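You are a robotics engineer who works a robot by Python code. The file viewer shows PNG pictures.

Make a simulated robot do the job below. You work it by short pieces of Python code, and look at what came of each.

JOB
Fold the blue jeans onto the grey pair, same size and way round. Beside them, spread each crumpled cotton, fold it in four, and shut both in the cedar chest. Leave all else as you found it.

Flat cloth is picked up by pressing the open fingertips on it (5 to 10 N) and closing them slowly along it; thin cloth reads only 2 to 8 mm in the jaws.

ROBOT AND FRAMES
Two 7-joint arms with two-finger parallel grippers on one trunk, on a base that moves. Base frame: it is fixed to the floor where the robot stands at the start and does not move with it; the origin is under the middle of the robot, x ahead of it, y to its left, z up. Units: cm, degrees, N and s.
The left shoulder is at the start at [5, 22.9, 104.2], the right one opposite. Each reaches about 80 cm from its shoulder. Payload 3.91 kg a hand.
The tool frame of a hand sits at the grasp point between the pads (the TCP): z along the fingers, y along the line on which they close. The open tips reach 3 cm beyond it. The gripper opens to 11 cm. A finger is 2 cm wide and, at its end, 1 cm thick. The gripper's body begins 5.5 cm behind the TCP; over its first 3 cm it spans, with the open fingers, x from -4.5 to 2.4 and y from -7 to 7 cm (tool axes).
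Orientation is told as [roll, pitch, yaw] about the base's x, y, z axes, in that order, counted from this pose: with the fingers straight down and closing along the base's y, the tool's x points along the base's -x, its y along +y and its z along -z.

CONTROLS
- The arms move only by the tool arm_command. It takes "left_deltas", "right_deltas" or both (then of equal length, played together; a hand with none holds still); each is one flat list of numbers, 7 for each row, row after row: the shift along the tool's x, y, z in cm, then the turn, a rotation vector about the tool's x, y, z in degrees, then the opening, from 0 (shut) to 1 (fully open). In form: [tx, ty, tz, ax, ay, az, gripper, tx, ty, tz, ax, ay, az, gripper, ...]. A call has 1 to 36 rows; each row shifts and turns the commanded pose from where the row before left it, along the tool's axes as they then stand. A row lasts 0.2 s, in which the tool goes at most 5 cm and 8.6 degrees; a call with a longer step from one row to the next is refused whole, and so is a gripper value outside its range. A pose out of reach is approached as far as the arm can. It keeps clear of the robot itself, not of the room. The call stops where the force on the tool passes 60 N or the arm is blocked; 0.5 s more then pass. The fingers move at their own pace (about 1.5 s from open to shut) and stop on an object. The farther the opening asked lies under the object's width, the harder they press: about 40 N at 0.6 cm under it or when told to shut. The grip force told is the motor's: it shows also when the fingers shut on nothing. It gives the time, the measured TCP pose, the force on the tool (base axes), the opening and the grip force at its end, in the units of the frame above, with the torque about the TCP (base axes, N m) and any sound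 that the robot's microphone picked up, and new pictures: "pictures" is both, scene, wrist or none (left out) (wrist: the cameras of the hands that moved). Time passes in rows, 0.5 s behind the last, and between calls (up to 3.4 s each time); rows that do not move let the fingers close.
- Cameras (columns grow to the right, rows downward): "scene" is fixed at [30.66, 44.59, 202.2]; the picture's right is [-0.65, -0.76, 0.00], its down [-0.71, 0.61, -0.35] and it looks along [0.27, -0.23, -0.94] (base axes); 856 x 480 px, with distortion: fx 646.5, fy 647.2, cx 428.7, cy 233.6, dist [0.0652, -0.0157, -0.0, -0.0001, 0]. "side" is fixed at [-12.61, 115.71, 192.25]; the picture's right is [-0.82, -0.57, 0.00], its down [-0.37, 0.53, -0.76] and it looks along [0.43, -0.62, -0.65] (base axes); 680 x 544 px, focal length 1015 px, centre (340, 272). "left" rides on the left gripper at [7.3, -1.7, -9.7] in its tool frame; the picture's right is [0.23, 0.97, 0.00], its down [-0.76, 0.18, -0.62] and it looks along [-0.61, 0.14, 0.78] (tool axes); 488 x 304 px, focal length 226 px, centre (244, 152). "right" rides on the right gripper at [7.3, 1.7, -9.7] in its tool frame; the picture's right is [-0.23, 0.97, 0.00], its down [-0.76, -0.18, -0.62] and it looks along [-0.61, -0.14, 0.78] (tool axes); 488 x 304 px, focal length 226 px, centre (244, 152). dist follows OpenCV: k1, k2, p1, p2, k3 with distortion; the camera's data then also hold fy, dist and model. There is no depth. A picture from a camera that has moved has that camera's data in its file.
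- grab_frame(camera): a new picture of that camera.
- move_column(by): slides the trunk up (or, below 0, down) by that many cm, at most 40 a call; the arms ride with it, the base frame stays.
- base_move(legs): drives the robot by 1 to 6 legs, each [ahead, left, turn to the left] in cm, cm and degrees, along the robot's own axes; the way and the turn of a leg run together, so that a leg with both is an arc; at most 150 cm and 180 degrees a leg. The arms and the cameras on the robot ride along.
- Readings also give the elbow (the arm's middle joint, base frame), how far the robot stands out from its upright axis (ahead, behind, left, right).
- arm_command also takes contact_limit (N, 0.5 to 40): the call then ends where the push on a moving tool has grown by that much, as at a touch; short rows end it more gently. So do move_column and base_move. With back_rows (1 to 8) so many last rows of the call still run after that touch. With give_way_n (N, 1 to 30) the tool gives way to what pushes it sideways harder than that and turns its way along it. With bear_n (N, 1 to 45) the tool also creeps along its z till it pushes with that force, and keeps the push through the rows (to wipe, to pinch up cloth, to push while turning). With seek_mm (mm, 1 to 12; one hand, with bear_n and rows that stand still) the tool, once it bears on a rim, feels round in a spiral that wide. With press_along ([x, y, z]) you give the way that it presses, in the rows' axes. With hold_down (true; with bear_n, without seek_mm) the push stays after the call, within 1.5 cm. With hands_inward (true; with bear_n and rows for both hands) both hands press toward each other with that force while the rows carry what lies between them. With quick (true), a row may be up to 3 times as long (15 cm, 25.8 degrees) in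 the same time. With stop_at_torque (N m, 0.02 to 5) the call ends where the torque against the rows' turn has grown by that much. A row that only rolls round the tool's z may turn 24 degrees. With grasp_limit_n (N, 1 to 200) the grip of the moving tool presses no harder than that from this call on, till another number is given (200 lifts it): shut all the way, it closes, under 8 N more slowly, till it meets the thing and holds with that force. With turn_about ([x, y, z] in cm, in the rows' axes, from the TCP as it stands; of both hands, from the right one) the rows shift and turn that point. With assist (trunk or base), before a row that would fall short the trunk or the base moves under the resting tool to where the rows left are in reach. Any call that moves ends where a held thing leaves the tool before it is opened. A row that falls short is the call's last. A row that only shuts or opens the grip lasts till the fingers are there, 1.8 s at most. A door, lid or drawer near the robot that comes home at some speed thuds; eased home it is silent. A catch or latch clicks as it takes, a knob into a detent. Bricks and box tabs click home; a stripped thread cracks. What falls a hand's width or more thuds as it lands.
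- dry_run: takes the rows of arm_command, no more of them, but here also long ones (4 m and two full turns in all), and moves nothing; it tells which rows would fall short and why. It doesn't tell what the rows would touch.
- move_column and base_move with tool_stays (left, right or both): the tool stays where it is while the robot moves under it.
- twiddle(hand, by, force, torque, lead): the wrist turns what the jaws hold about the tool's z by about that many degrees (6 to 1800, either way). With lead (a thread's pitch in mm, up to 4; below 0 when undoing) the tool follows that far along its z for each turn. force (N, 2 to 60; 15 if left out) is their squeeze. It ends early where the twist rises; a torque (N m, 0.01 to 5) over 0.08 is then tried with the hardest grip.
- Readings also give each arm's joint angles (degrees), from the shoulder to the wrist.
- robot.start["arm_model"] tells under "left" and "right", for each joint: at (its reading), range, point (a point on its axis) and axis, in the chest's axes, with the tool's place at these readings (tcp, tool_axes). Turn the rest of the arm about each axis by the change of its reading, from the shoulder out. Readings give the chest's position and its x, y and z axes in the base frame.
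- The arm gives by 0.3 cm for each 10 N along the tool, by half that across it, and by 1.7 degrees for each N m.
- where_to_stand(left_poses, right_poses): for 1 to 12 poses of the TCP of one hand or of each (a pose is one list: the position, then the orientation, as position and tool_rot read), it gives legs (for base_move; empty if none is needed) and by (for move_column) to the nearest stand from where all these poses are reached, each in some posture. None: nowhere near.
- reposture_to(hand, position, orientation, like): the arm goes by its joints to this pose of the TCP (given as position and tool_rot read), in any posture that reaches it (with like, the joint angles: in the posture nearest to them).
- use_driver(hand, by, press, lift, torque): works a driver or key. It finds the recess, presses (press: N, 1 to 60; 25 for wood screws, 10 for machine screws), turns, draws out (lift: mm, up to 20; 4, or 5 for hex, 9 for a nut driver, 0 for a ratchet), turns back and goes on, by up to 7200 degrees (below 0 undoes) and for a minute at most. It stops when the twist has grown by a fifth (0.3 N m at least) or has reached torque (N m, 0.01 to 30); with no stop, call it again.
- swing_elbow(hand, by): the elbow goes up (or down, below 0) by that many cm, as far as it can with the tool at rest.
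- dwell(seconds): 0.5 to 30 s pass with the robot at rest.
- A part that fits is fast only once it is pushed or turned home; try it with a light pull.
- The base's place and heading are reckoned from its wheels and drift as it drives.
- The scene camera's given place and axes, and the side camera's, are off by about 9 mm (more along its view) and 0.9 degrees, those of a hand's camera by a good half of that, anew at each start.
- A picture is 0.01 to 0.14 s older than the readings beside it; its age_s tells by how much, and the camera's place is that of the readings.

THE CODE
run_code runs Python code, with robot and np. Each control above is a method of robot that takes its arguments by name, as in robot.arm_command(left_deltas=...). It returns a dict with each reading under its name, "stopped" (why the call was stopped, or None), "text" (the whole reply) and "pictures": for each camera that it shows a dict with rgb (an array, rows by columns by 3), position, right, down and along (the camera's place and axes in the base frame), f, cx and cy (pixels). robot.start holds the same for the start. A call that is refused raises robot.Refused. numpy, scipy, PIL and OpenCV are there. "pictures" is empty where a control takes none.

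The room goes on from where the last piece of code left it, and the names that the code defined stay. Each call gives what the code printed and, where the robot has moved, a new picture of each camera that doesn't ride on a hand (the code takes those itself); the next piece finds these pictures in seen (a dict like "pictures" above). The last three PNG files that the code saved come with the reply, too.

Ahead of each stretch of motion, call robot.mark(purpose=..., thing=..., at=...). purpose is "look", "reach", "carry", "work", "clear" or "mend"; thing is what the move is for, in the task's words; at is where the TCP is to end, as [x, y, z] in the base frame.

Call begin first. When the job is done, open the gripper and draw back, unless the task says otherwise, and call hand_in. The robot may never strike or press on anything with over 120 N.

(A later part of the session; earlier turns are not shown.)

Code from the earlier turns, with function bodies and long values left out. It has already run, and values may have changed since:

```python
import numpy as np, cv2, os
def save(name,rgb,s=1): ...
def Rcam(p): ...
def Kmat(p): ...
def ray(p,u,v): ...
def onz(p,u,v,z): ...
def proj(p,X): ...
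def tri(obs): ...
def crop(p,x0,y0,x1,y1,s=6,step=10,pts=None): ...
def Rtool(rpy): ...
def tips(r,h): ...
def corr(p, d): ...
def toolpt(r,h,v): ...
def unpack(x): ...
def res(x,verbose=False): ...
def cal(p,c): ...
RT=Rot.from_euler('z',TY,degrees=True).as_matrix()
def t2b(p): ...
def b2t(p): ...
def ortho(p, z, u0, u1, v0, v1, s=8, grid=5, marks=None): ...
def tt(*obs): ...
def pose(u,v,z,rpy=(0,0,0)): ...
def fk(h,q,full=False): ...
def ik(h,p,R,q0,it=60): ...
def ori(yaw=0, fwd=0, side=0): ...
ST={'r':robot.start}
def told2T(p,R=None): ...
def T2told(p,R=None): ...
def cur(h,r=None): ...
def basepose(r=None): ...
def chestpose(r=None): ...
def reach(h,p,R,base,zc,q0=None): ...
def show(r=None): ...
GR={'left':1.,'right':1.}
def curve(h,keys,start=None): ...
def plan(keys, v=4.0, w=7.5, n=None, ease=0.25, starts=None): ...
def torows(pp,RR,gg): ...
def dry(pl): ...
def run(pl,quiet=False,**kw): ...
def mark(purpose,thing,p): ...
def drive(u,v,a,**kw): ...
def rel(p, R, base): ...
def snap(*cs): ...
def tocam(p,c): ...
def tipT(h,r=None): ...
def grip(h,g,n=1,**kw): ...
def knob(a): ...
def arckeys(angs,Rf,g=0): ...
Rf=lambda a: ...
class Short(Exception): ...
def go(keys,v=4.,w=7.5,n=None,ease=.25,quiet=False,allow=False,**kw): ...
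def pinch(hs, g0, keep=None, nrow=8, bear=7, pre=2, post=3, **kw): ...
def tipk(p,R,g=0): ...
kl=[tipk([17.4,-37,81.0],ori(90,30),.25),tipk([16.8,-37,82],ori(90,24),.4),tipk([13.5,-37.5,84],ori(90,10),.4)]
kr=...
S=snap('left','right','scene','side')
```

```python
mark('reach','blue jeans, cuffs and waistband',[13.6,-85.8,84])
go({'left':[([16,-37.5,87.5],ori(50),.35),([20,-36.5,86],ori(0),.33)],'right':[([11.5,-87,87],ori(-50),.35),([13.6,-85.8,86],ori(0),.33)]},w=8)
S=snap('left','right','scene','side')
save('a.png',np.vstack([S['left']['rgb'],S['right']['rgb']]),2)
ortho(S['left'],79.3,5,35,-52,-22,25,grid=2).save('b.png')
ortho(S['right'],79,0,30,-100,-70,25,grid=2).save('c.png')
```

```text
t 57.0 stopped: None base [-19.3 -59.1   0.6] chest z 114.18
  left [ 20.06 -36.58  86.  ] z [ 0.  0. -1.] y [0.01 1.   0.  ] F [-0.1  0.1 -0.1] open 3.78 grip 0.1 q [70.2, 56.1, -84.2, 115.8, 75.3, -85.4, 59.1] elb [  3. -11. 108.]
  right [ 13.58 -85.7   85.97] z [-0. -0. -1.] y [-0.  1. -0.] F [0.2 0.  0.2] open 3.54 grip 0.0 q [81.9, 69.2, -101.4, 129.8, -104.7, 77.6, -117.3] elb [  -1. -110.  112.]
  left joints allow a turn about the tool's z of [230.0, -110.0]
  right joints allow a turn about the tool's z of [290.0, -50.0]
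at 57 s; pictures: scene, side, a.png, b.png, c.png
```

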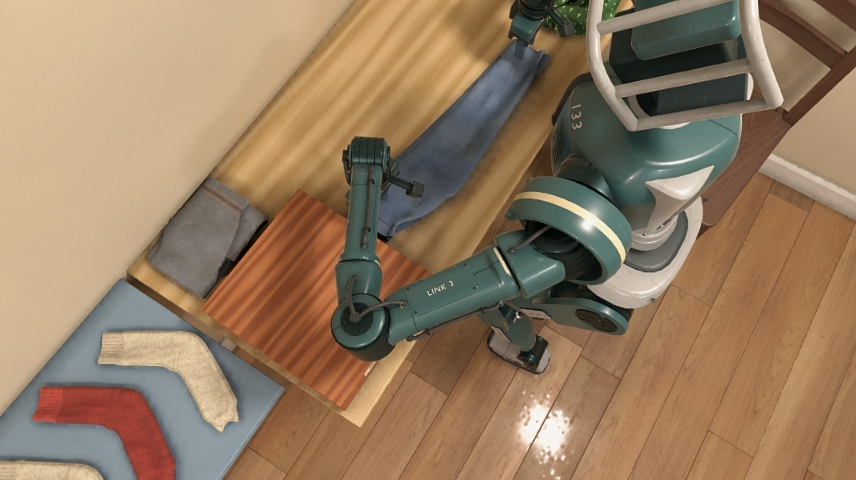

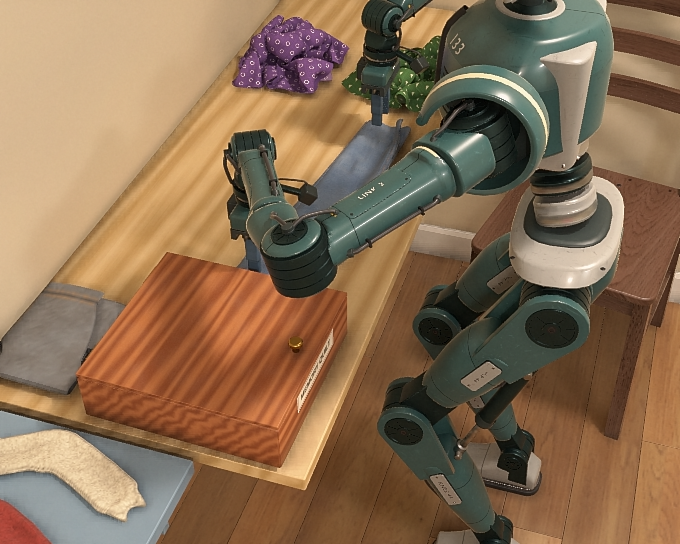

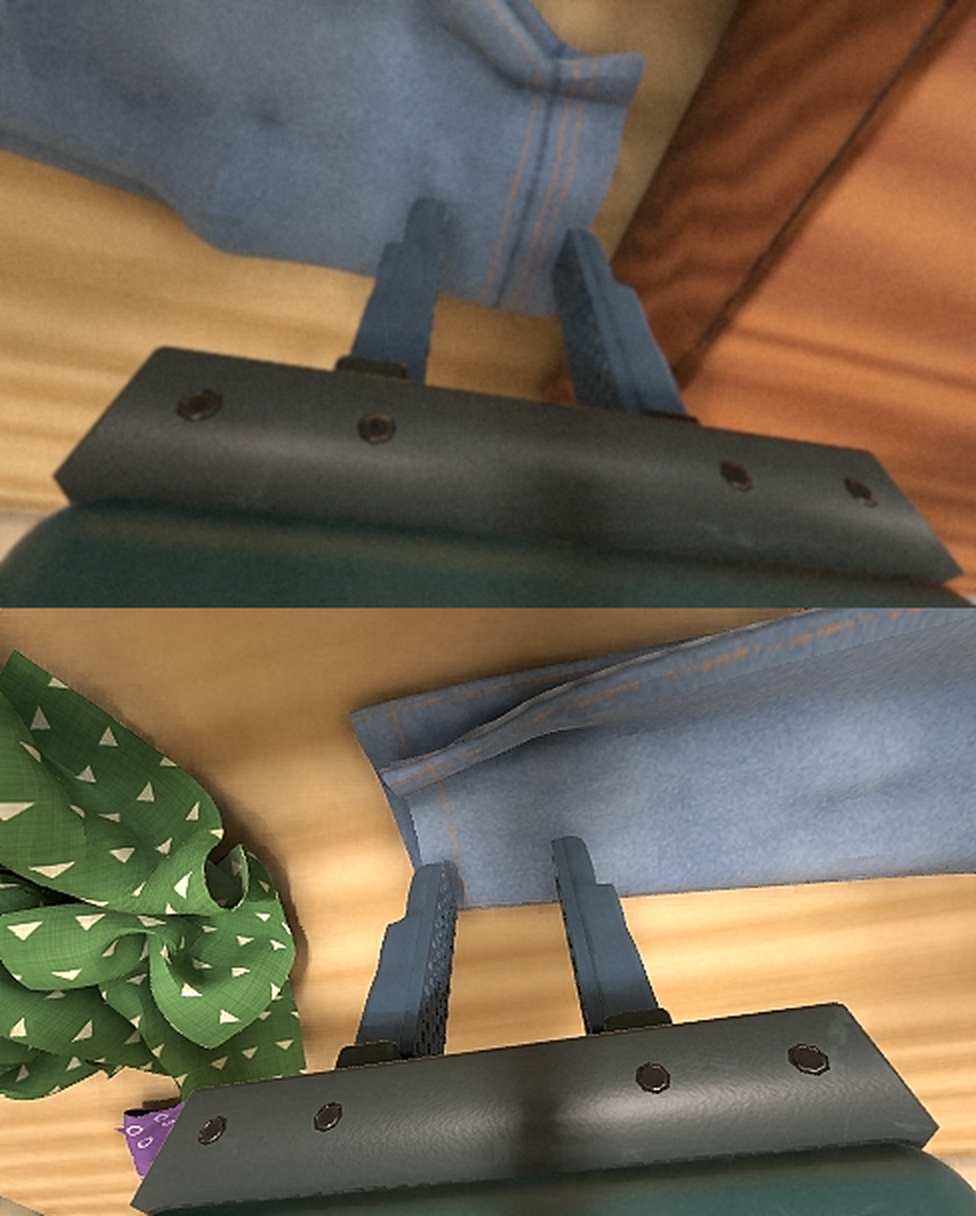

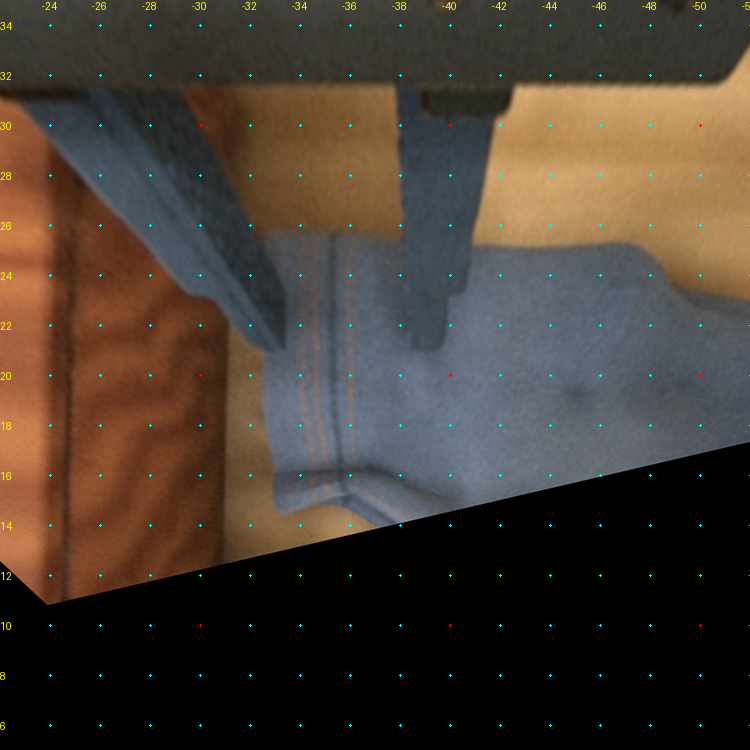

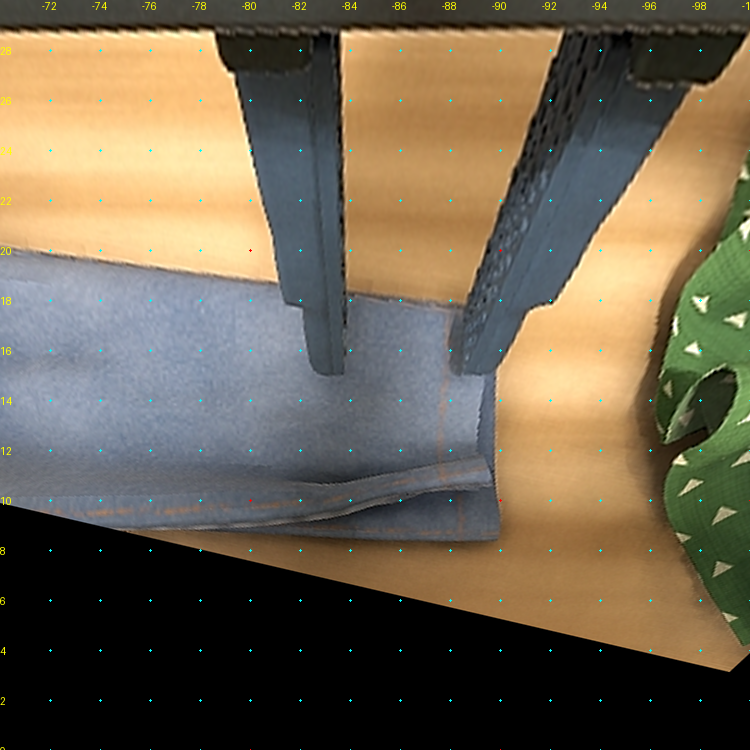

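```python
go({'left':[([20.2,-36.4,81.2],ori(0),.34)],'right':[([14.0,-86.2,81.2],ori(0),.33)]},v=1.5,contact_limit=4)
r=pinch(['left','right'],{'left':.34,'right':.33},keep={'left':-.5,'right':.5},bear=9)
S=snap('left','right')
save('a.png',np.vstack([S['left']['rgb'],S['right']['rgb']]),2)
```

```text
t 59.7 stopped: stopped in row 5 (right hand): the force on the tool changed by as much as was asked; the commanded pose now lies on the row's line, as far along as the tool got base [-19.3 -59.1   0.6] chest z 114.2
  left [ 20.18 -36.4   81.59] z [ 0.    0.01 -1.  ] y [-0.    1.    0.01] F [ 0.1 -0.9  1.9] open 3.72 grip 0.0 q [65.5, 54.8, -86.2, 112.3, 70.5, -80.7, 58.3] elb [  3. -12. 106.]
  right [ 13.98 -86.09  81.7 ] z [ 0. -0. -1.] y [-0.  1. -0.] F [-0.1 -0.1  3.3] open 3.54 grip 0.1 q [78.6, 67.1, -106.2, 125.5, -109.9, 71.4, -117.5] elb [  -1. -109.  111.]
  left joints allow a turn about the tool's z of [230.0, -120.0]
  right joints allow a turn about the tool's z of [290.0, -50.0]
  stopped in row 5 (right hand) the force on the tool changed by as much as was asked; the commanded pose now lies on the row's line, as far along as the tool got
t 62.4 stopped: None base [-19.3 -59.1   0.6] chest z 114.22
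  left [ 20.25 -37.24  81.45] z [ 0.    0.01 -1.  ] y [-0.01  1.    0.01] F [-0.4  2.1  8.6] open 0.26 grip 40.0 q [65.2, 53.3, -86.1, 111.9, 70.0, -80.9, 59.6] elb [  4. -12. 106.]
  right [ 13.99 -85.32  81.58] z [-0. -0. -1.] y [-0.  1.  0.] F [ 0.  -0.5  8.2] open 0.22 grip 40.1 q [78.2, 65.6, -106.0, 125.2, -110.0, 71.6, -116.2] elb [   0. -109.  111.]
  left_mean force [-0.88, 2.05, 9.01]
  right_mean force [0.42, -1.21, 9.16]
  left joints allow a turn about the tool's z of [230.0, -120.0]
  right joints allow a turn about the tool's z of [290.0, -60.0]
at 62 s; pictures: scene, side, a.png
```

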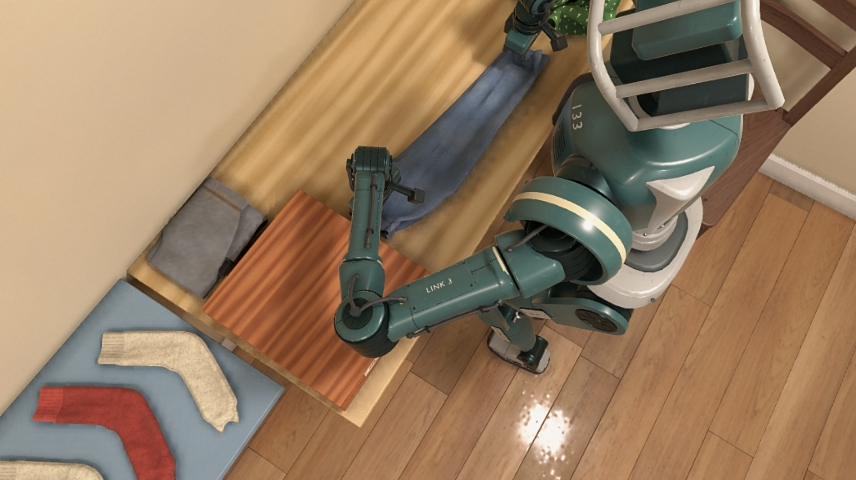

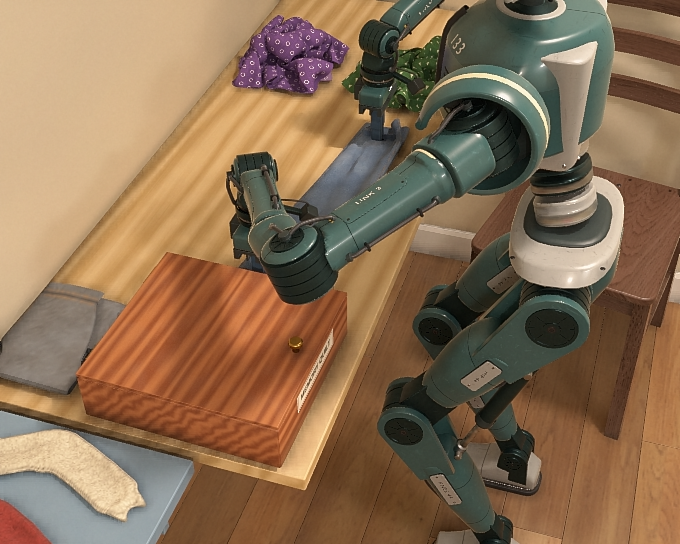

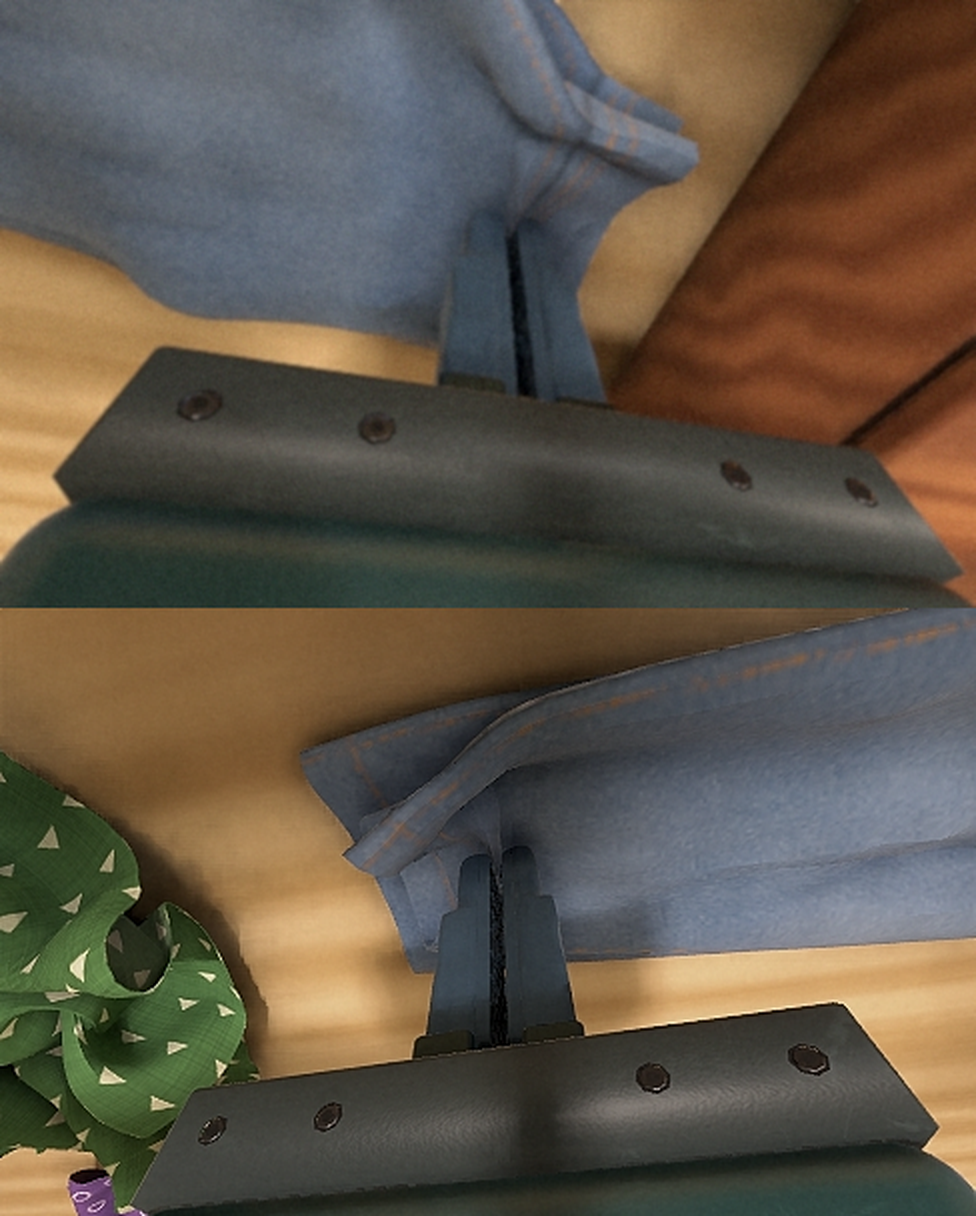

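```python
mark('mend','blue jeans, cuffs: grip all layers',[14,-88.6,81.4])
n=4;D={}
for h,k,g in[('left',.5,.32),('right',-.5,.32)]:
    D[h+'_deltas']=[float(x) for x in np.ravel([[0,k*g*5.5/n,-.04,0,0,0,g*(i+1)/n] for i in range(n)]+[[0,0,-.5,0,0,0,g],[0,0,-1.5,0,0,0,g],[0,0,-1.5,0,0,0,g]])];GR[h]=g
ST['r']=robot.arm_command(**D)
go({'left':[([20.2,-38,88],ori(0),.36)],'right':[tipk([13.9,-88.4,81.3],ori(0,0,6.5),.385)]},v=1.5)
S=snap('left','right')
save('a.png',np.vstack([S['left']['rgb'],S['right']['rgb']]),2)
ortho(S['left'],79.,5,35,-52,-22,25,grid=2).save('b.png')
ortho(S['right'],78.6,0,30,-100,-70,25,grid=2).save('c.png')
```

```text
t 65.5 stopped: None base [-19.3 -59.1   0.6] chest z 114.23
  left [ 20.24 -38.02  88.01] z [ 0. -0. -1.] y [ 0.  1. -0.] F [-0.1  0.1  0. ] open 3.86 grip 0.2 q [70.8, 54.2, -81.2, 116.5, 77.0, -88.7, 61.1] elb [  4. -12. 108.]
  right [ 13.88 -88.75  84.2 ] z [ 0.    0.12 -0.99] y [0.   0.99 0.12] F [0.3 0.4 0.2] open 4.08 grip 0.1 q [79.8, 77.1, -102.6, 125.8, -101.1, 67.7, -129.7] elb [  -5. -111.  112.]
  left joints allow a turn about the tool's z of [230.0, -110.0]
  right joints allow a turn about the tool's z of [300.0, -40.0]
at 66 s; pictures: scene, side, a.png, b.png, c.png
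```

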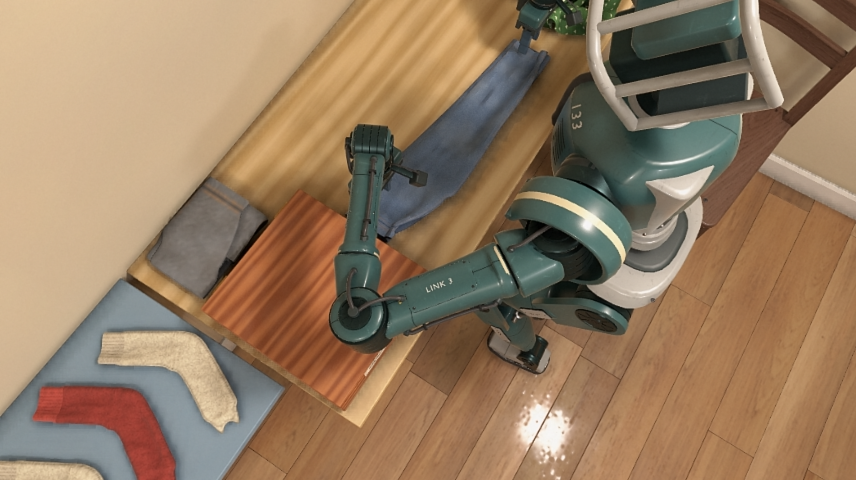

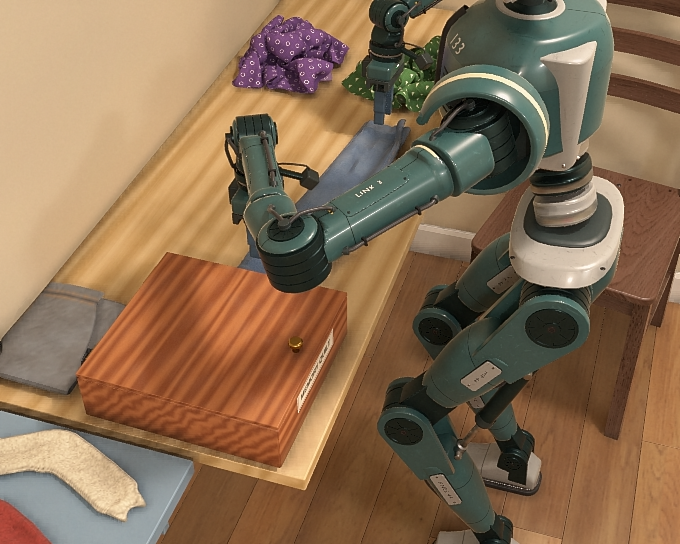

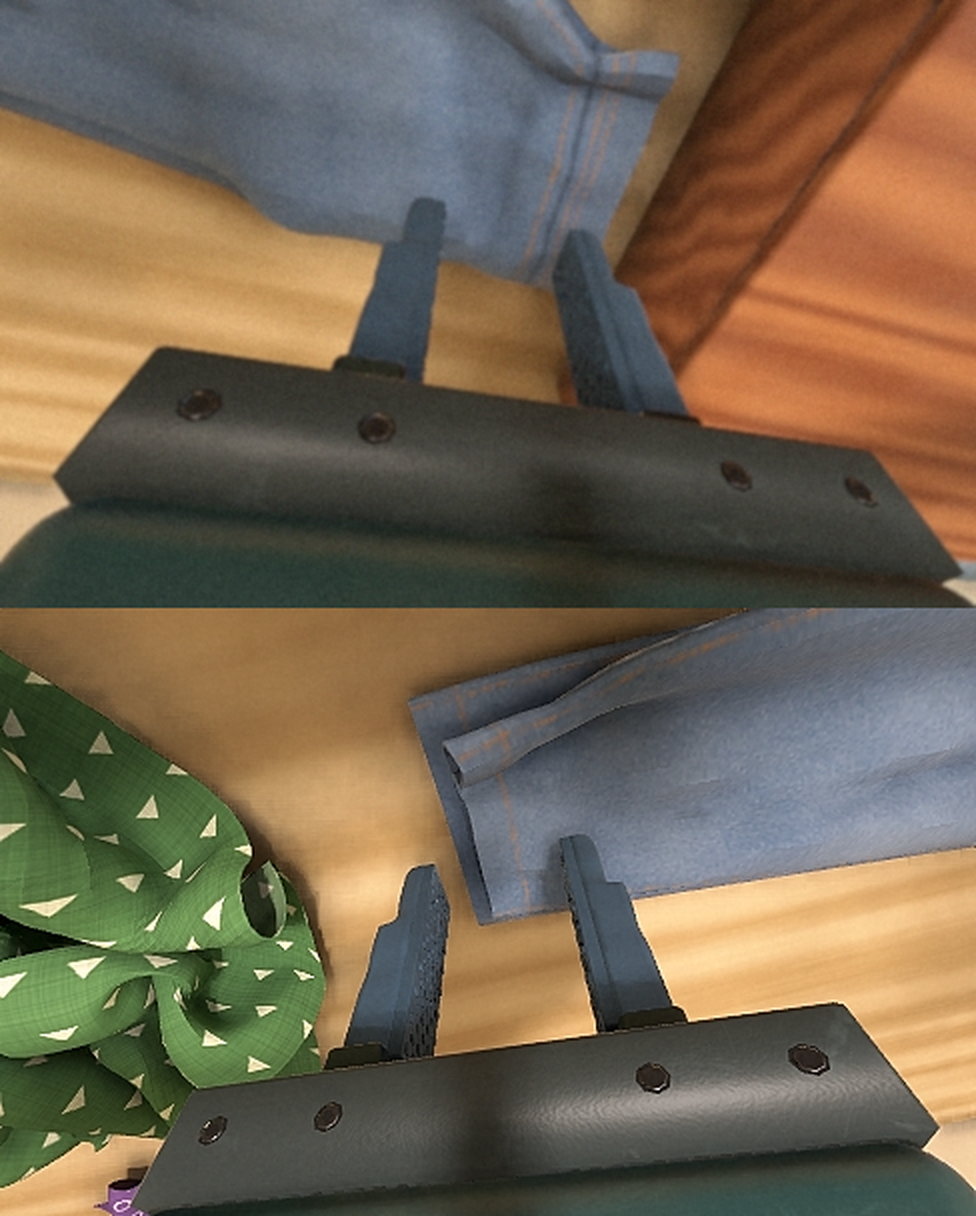

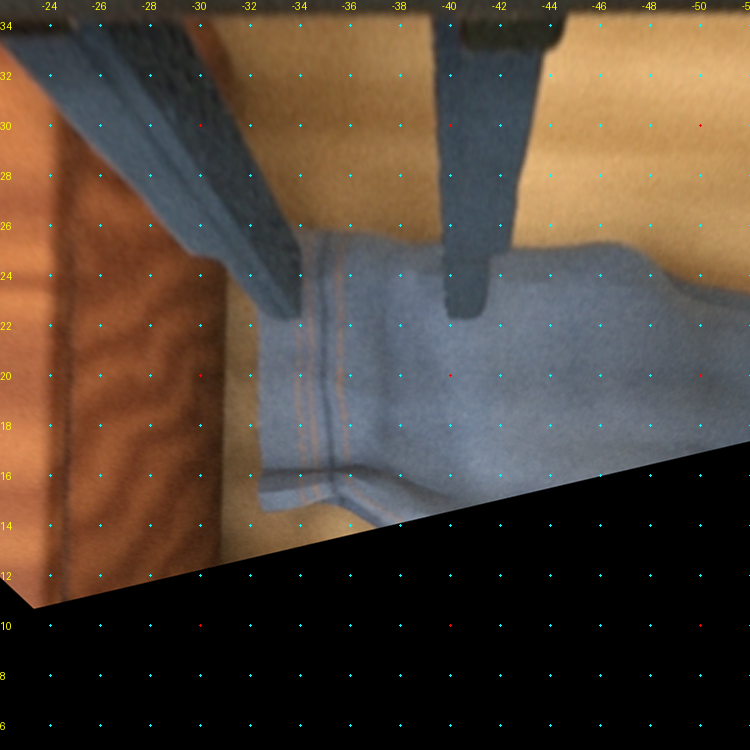

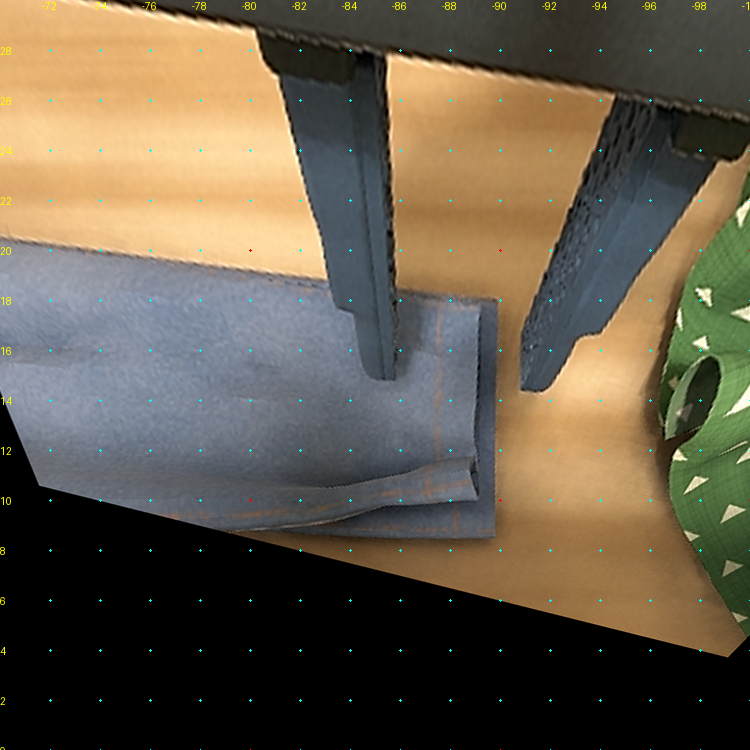

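```python
go({'right':[tipk([13.9,-88.3,78.2],ori(0,0,6.5),.385)]},v=1.2,contact_limit=4);print(ST['r']['right_torque'])
r=pinch(['right'],.38,keep={'right':1},bear=7,nrow=10)
S=snap('right')
save('a.png',S['right']['rgb'],3)
```

```text
t 67.6 stopped: stopped in row 4 (right hand): the force on the tool changed by as much as was asked; the commanded pose now lies on the row's line, as far along as the tool got base [-19.3 -59.1   0.6] chest z 114.22
  left [ 20.23 -38.01  87.98] z [ 0. -0. -1.] y [ 0.  1. -0.] F [-0.2  0.2  0. ] open 3.86 grip 0.1 q [70.8, 54.1, -81.2, 116.5, 77.0, -88.7, 61.0] elb [  4. -12. 108.]
  right [ 13.86 -88.62  81.43] z [-0.    0.11 -0.99] y [0.   0.99 0.11] F [-0.2 -0.2  1.5] open 4.08 grip 0.1 q [76.3, 74.8, -104.1, 123.3, -104.2, 64.5, -128.9] elb [  -4. -111.  111.]
  right joints allow a turn about the tool's z of [300.0, -40.0]
  stopped in row 4 (right hand) the force on the tool changed by as much as was asked; the commanded pose now lies on the row's line, as far along as the tool got
[0.0, 0.0, 0.01]
t 71.0 stopped: None base [-19.3 -59.1   0.6] chest z 114.23
  left [ 20.22 -38.    88.  ] z [ 0. -0. -1.] y [ 0.  1. -0.] F [0. 0. 0.] open 3.86 grip 0.0 q [70.8, 54.1, -81.2, 116.5, 77.0, -88.7, 61.0] elb [  4. -12. 108.]
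  right [ 13.92 -86.58  81.5 ] z [ 0.    0.11 -0.99] y [-0.    0.99  0.11] F [ 0.2 -1.8  7.5] open 0.44 grip 40.0 q [75.8, 71.6, -103.6, 124.4, -106.1, 65.4, -124.2] elb [  -3. -110.  111.]
  left_mean force [-0.07, 0.02, -0.07]
  right_mean force [0.88, -1.65, 6.09]
  right joints allow a turn about the tool's z of [300.0, -50.0]
at 71 s; pictures: scene, side, a.png
```

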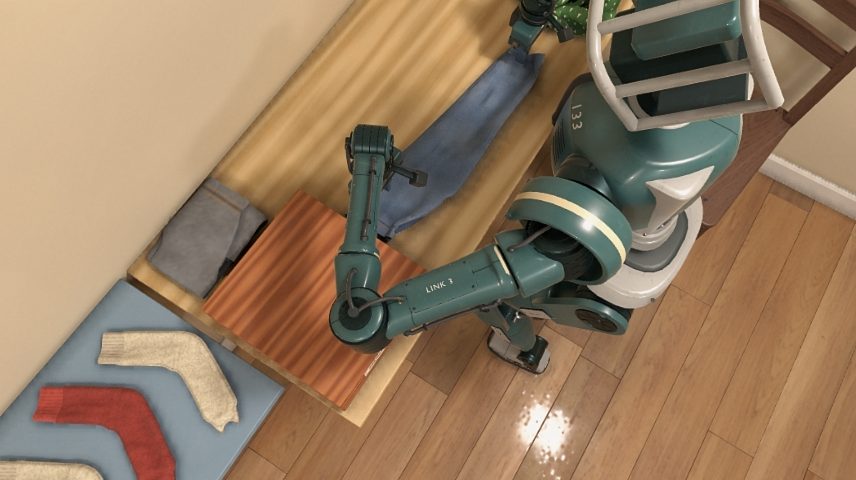

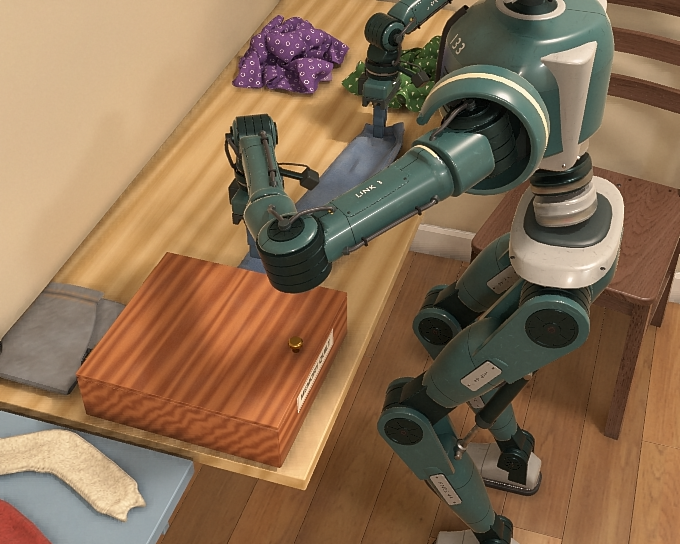

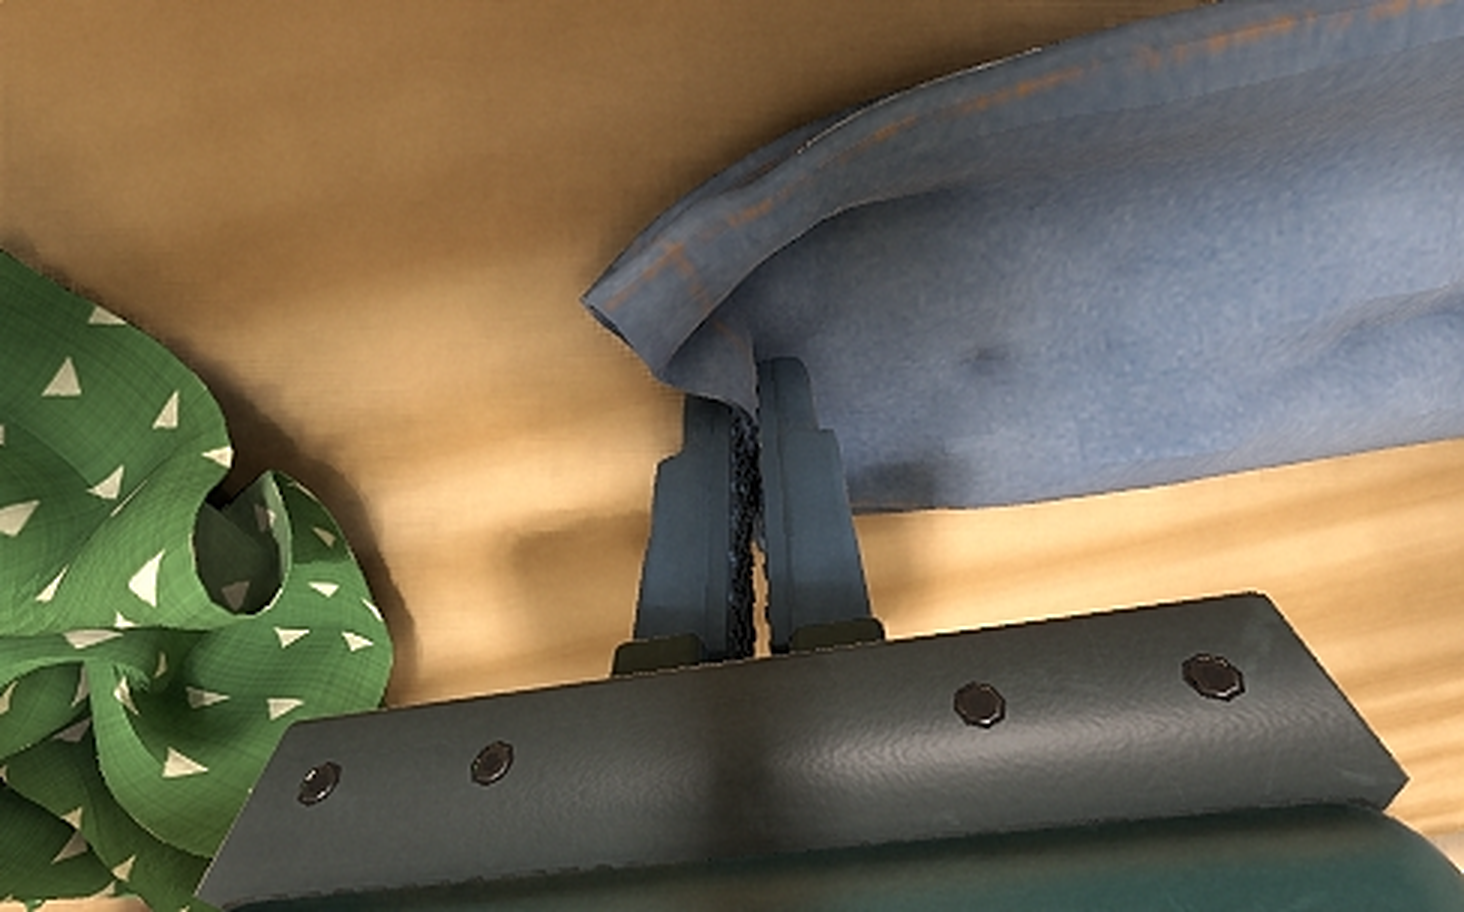

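```python
mark('work','blue jeans, cuffs turned in',[14,-72,83])
go({'right':[tipk([14.0,-87.3,79.6],ori(0,0,10)),tipk([14.3,-91,80.6],ori(0,0,15))]},v=1.4)
S=snap('left','right','scene','side')
save('a.png',np.vstack([S['left']['rgb'],S['right']['rgb']]),2)
ortho(S['left'],79.,5,35,-55,-25,25,grid=2).save('b.png')
ortho(S['scene'],79,0,35,-100,-25,18).save('c.png')
```

```text
t 72.5 stopped: None base [-19.3 -59.1   0.6] chest z 114.23
  left [ 20.25 -38.    87.99] z [ 0. -0. -1.] y [ 0.  1. -0.] F [-0.1  0.   0. ] open 3.86 grip 0.1 q [70.8, 54.2, -81.2, 116.5, 77.0, -88.7, 61.0] elb [  4. -12. 108.]
  right [ 14.32 -91.69  83.26] z [-0.01  0.26 -0.97] y [0.   0.97 0.26] F [ 0.1  1.  -0.1] open 0.44 grip 40.0 q [76.2, 82.6, -100.7, 119.2, -90.7, 61.1, -145.8] elb [  -8. -112.  112.]
  right joints allow a turn about the tool's z of [310.0, -20.0]
at 73 s; pictures: scene, side, a.png, b.png, c.png
```

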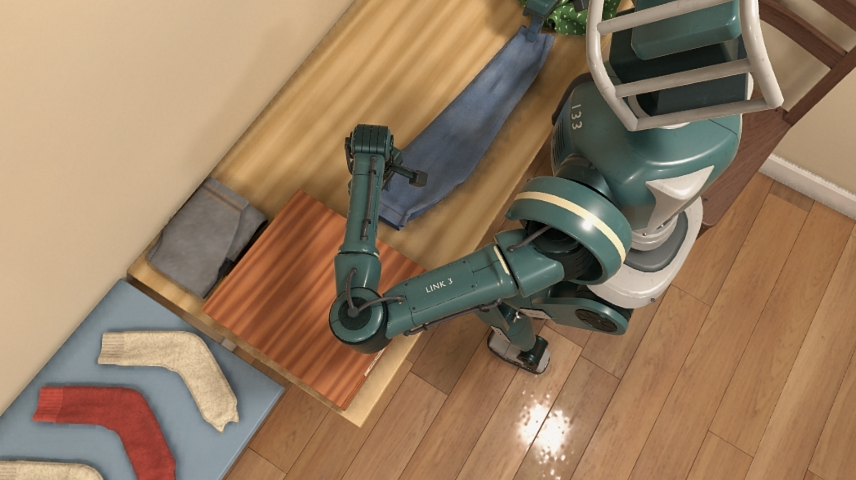

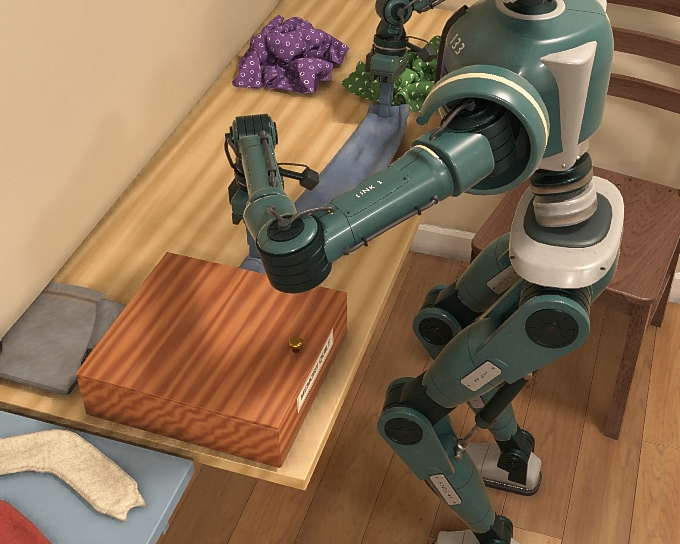

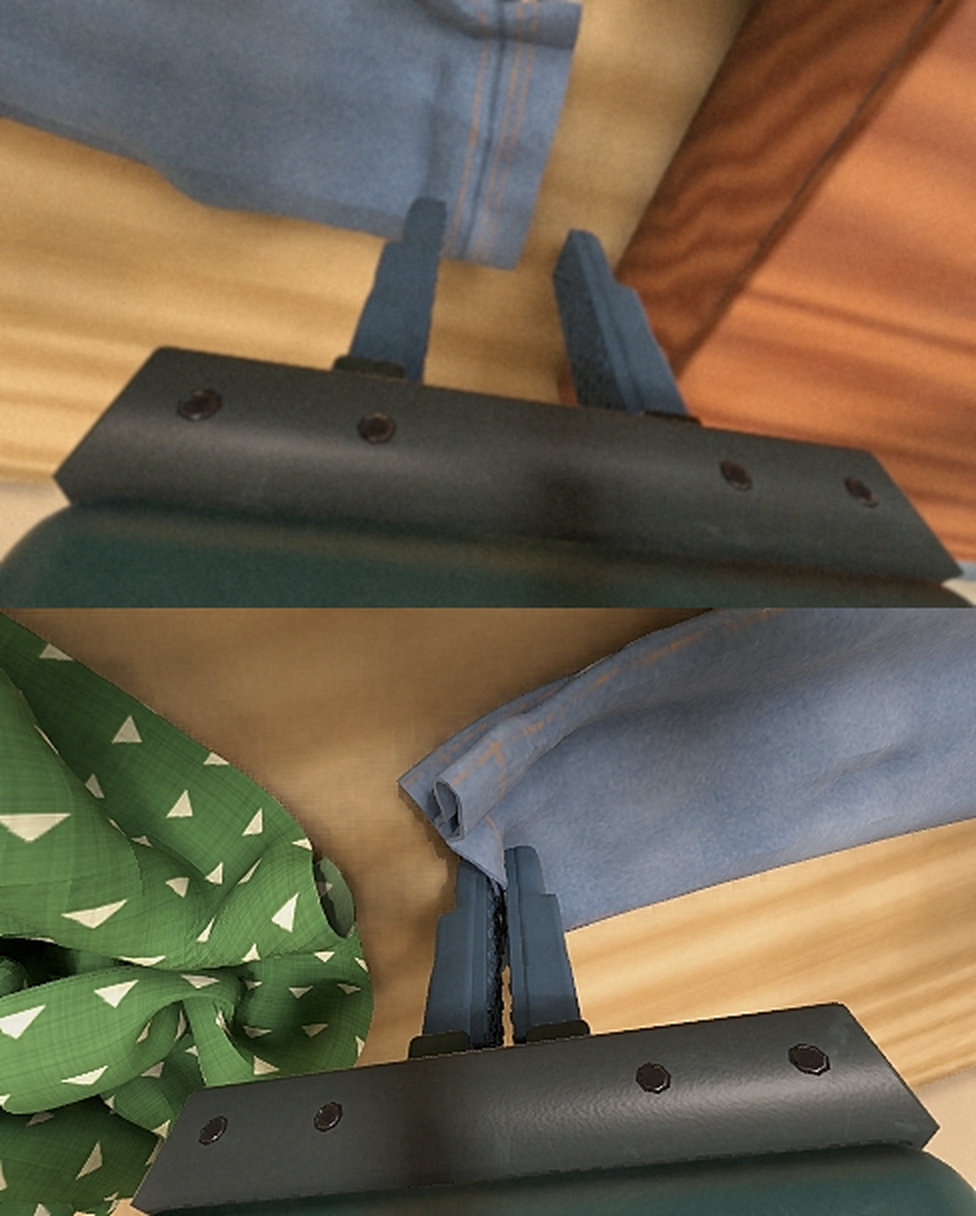

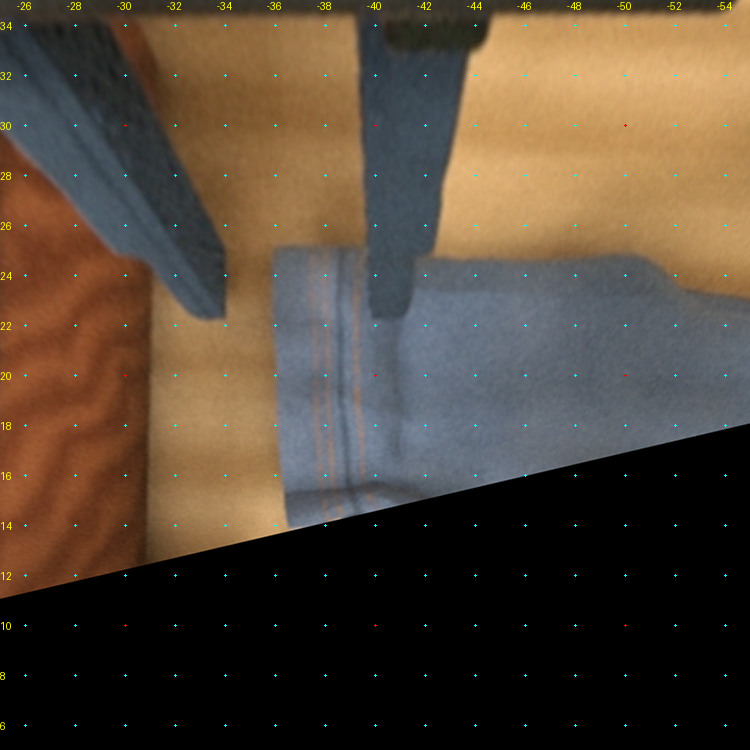

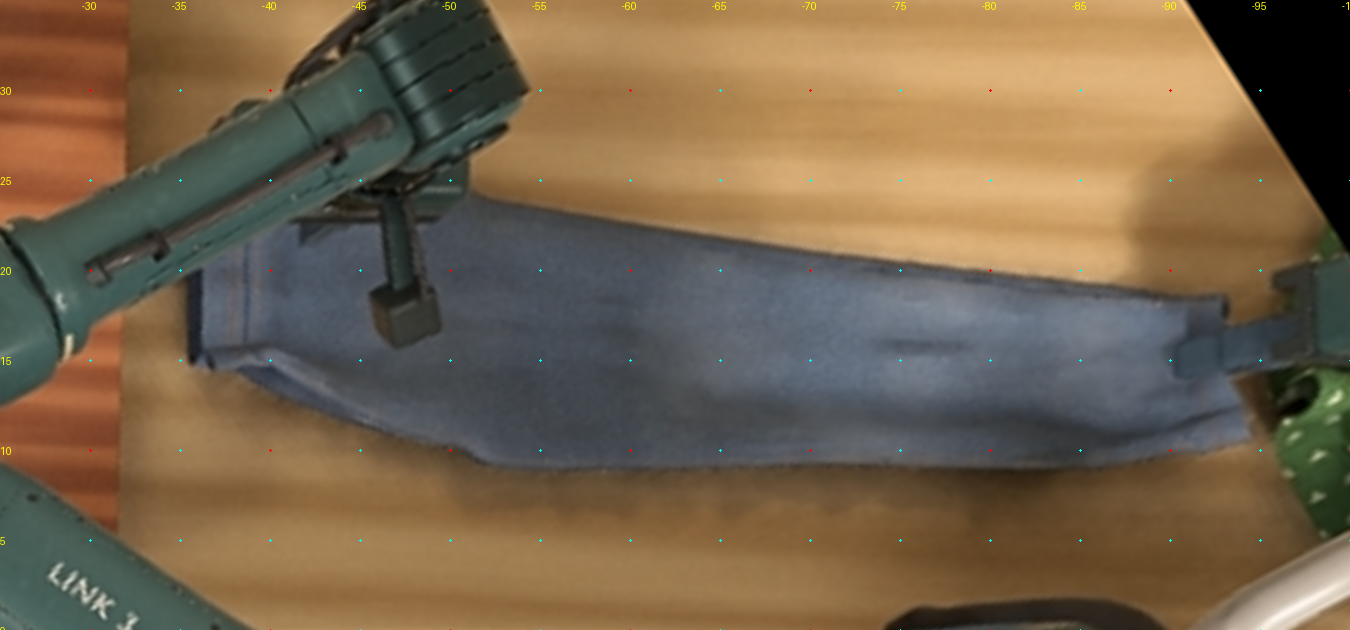

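```python
p,R=cur('left');q=S['left']
for uv in[(79,174),(438,226),(28,238),(481,287)]:
    o,d=ray(q,*uv);o=R.T@(b2t(o)-p);d=R.T@(RT.T@d)
    print(uv,(o+d*(2.4-o[0])/d[0]).round(2),(o+d*(-5.5-o[2])/d[2]).round(2))
print('lid right edge',[b2t(onz(S['scene'],*uv,86.3)).round(2) for uv in[(300,188.5),(432,272)]])
print('lid edge by hand cam',[b2t(onz(q,*uv,86.5)).round(2) for uv in[(484,37),(400,125)]],'wall foot',[b2t(onz(q,*uv,78)).round(2) for uv in[(372,0),(312,128)]])
```

```text
(79, 174) [ 2.4  -5.19 -5.71] [ 2.16 -5.34 -5.5 ]
(438, 226) [ 2.4   5.27 -5.61] [ 2.28  5.46 -5.5 ]
(28, 238) [ 2.4  -5.17 -7.41] [-1.41 -7.61 -5.5 ]
(481, 287) [ 2.4   5.12 -7.4 ] [-1.35 10.98 -5.5 ]
lid right edge [array([ 34.03, -30.28,  86.3 ]), array([  3.23, -29.72,  86.3 ])]
lid edge by hand cam [array([ 12.86, -28.98,  86.5 ]), array([ 17.79, -29.71,  86.5 ])] wall foot [array([ 12.47, -30.64,  78.  ]), array([ 23.64, -30.42,  78.  ])]
at 73 s; pictures: none, as the robot has not moved
```

```python
mark('reach','blue jeans, waistband',[19.8,-37.2,81.3])
go({'left':[tipk([19.8,-37.45,81.5],ori(0,0,-6),.42),tipk([19.8,-37.45,78.0],ori(0,0,-6),.42)]},v=1.5,contact_limit=4)
r=pinch(['left'],.42,keep={'left':-1},bear=7,nrow=10)
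S=snap('left');save('a.png',S['left']['rgb'],2)
assert r['left_opening']>.35
mark('work','blue jeans, cuffs turned in',[13.8,-69.5,83])
go({'right':[tipk([14.2,-87,85.2],ori(0,0,12)),tipk([14.1,-80.5,87.2],ori(0,0,-5)),tipk([14,-75,85],ori(0,0,-22)),tipk([13.9,-71.0,80.8],ori(0,0,-38))]},v=2.2,w=6)
S=snap('right','scene')
save('b.png',S['right']['rgb'],2)
ortho(S['scene'],79,0,35,-100,-25,18).save('c.png')
```

```text
t 76.4 stopped: stopped in row 7 (left hand): the force on the tool changed by as much as was asked; the commanded pose now lies on the row's line, as far along as the tool got base [-19.3 -59.1   0.6] chest z 114.23
  left [ 19.81 -37.18  81.21] z [-0.   -0.11 -0.99] y [-0.    0.99 -0.11] F [-0.1  0.6  2. ] open 4.56 grip 0.1 q [61.6, 56.8, -82.6, 112.5, 73.0, -75.8, 55.3] elb [  2. -11. 106.]
  right [ 14.23 -91.72  83.25] z [-0.01  0.26 -0.97] y [0.   0.97 0.26] F [ 0.2  1.  -0.3] open 0.44 grip 40.3 q [76.1, 82.6, -100.7, 119.3, -90.9, 61.1, -145.8] elb [  -8. -112.  112.]
  left joints allow a turn about the tool's z of [230.0, -120.0]
  stopped in row 7 (left hand) the force on the tool changed by as much as was asked; the commanded pose now lies on the row's line, as far along as the tool got
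t 79.6 stopped: None base [-19.3 -59.1   0.6] chest z 114.23
  left [ 19.82 -39.37  81.41] z [ 0.   -0.1  -0.99] y [ 0.    0.99 -0.1 ] F [-0.2  2.8  6.8] open 1.08 grip 36.9 q [61.8, 53.5, -82.5, 112.9, 71.5, -77.3, 58.7] elb [  3. -12. 105.]
  right [ 14.23 -91.73  83.27] z [-0.01  0.26 -0.97] y [0.   0.97 0.26] F [ 0.1  0.5 -0.2] open 0.44 grip 40.3 q [76.1, 82.7, -100.7, 119.3, -90.9, 61.1, -145.8] elb [  -8. -112.  112.]
  left_mean force [-0.69, 2.55, 6.27]
  right_mean force [0.05, 0.34, -0.03]
  left joints allow a turn about the tool's z of [230.0, -120.0]
t 83.3 stopped: None base [-19.3 -59.1   0.6] chest z 114.13
  left [ 19.84 -39.4   81.41] z [ 0.   -0.1  -0.99] y [ 0.    0.99 -0.1 ] F [-0.2  2.7  6.6] open 1.08 grip 36.9 q [61.9, 53.5, -82.5, 113.0, 71.7, -77.4, 58.8] elb [  3. -12. 105.]
  right [ 13.91 -69.11  83.21] z [-0.   -0.61 -0.79] y [ 0.    0.79 -0.61] F [0.2 0.  0.2] open 0.44 grip 40.4 q [87.4, 6.7, -117.5, 103.5, -93.4, 101.0, -80.6] elb [ 17. -83. 112.]
  right joints allow a turn about the tool's z of [250.0, -90.0]
at 83 s; pictures: scene, side, a.png, b.png, c.png
```

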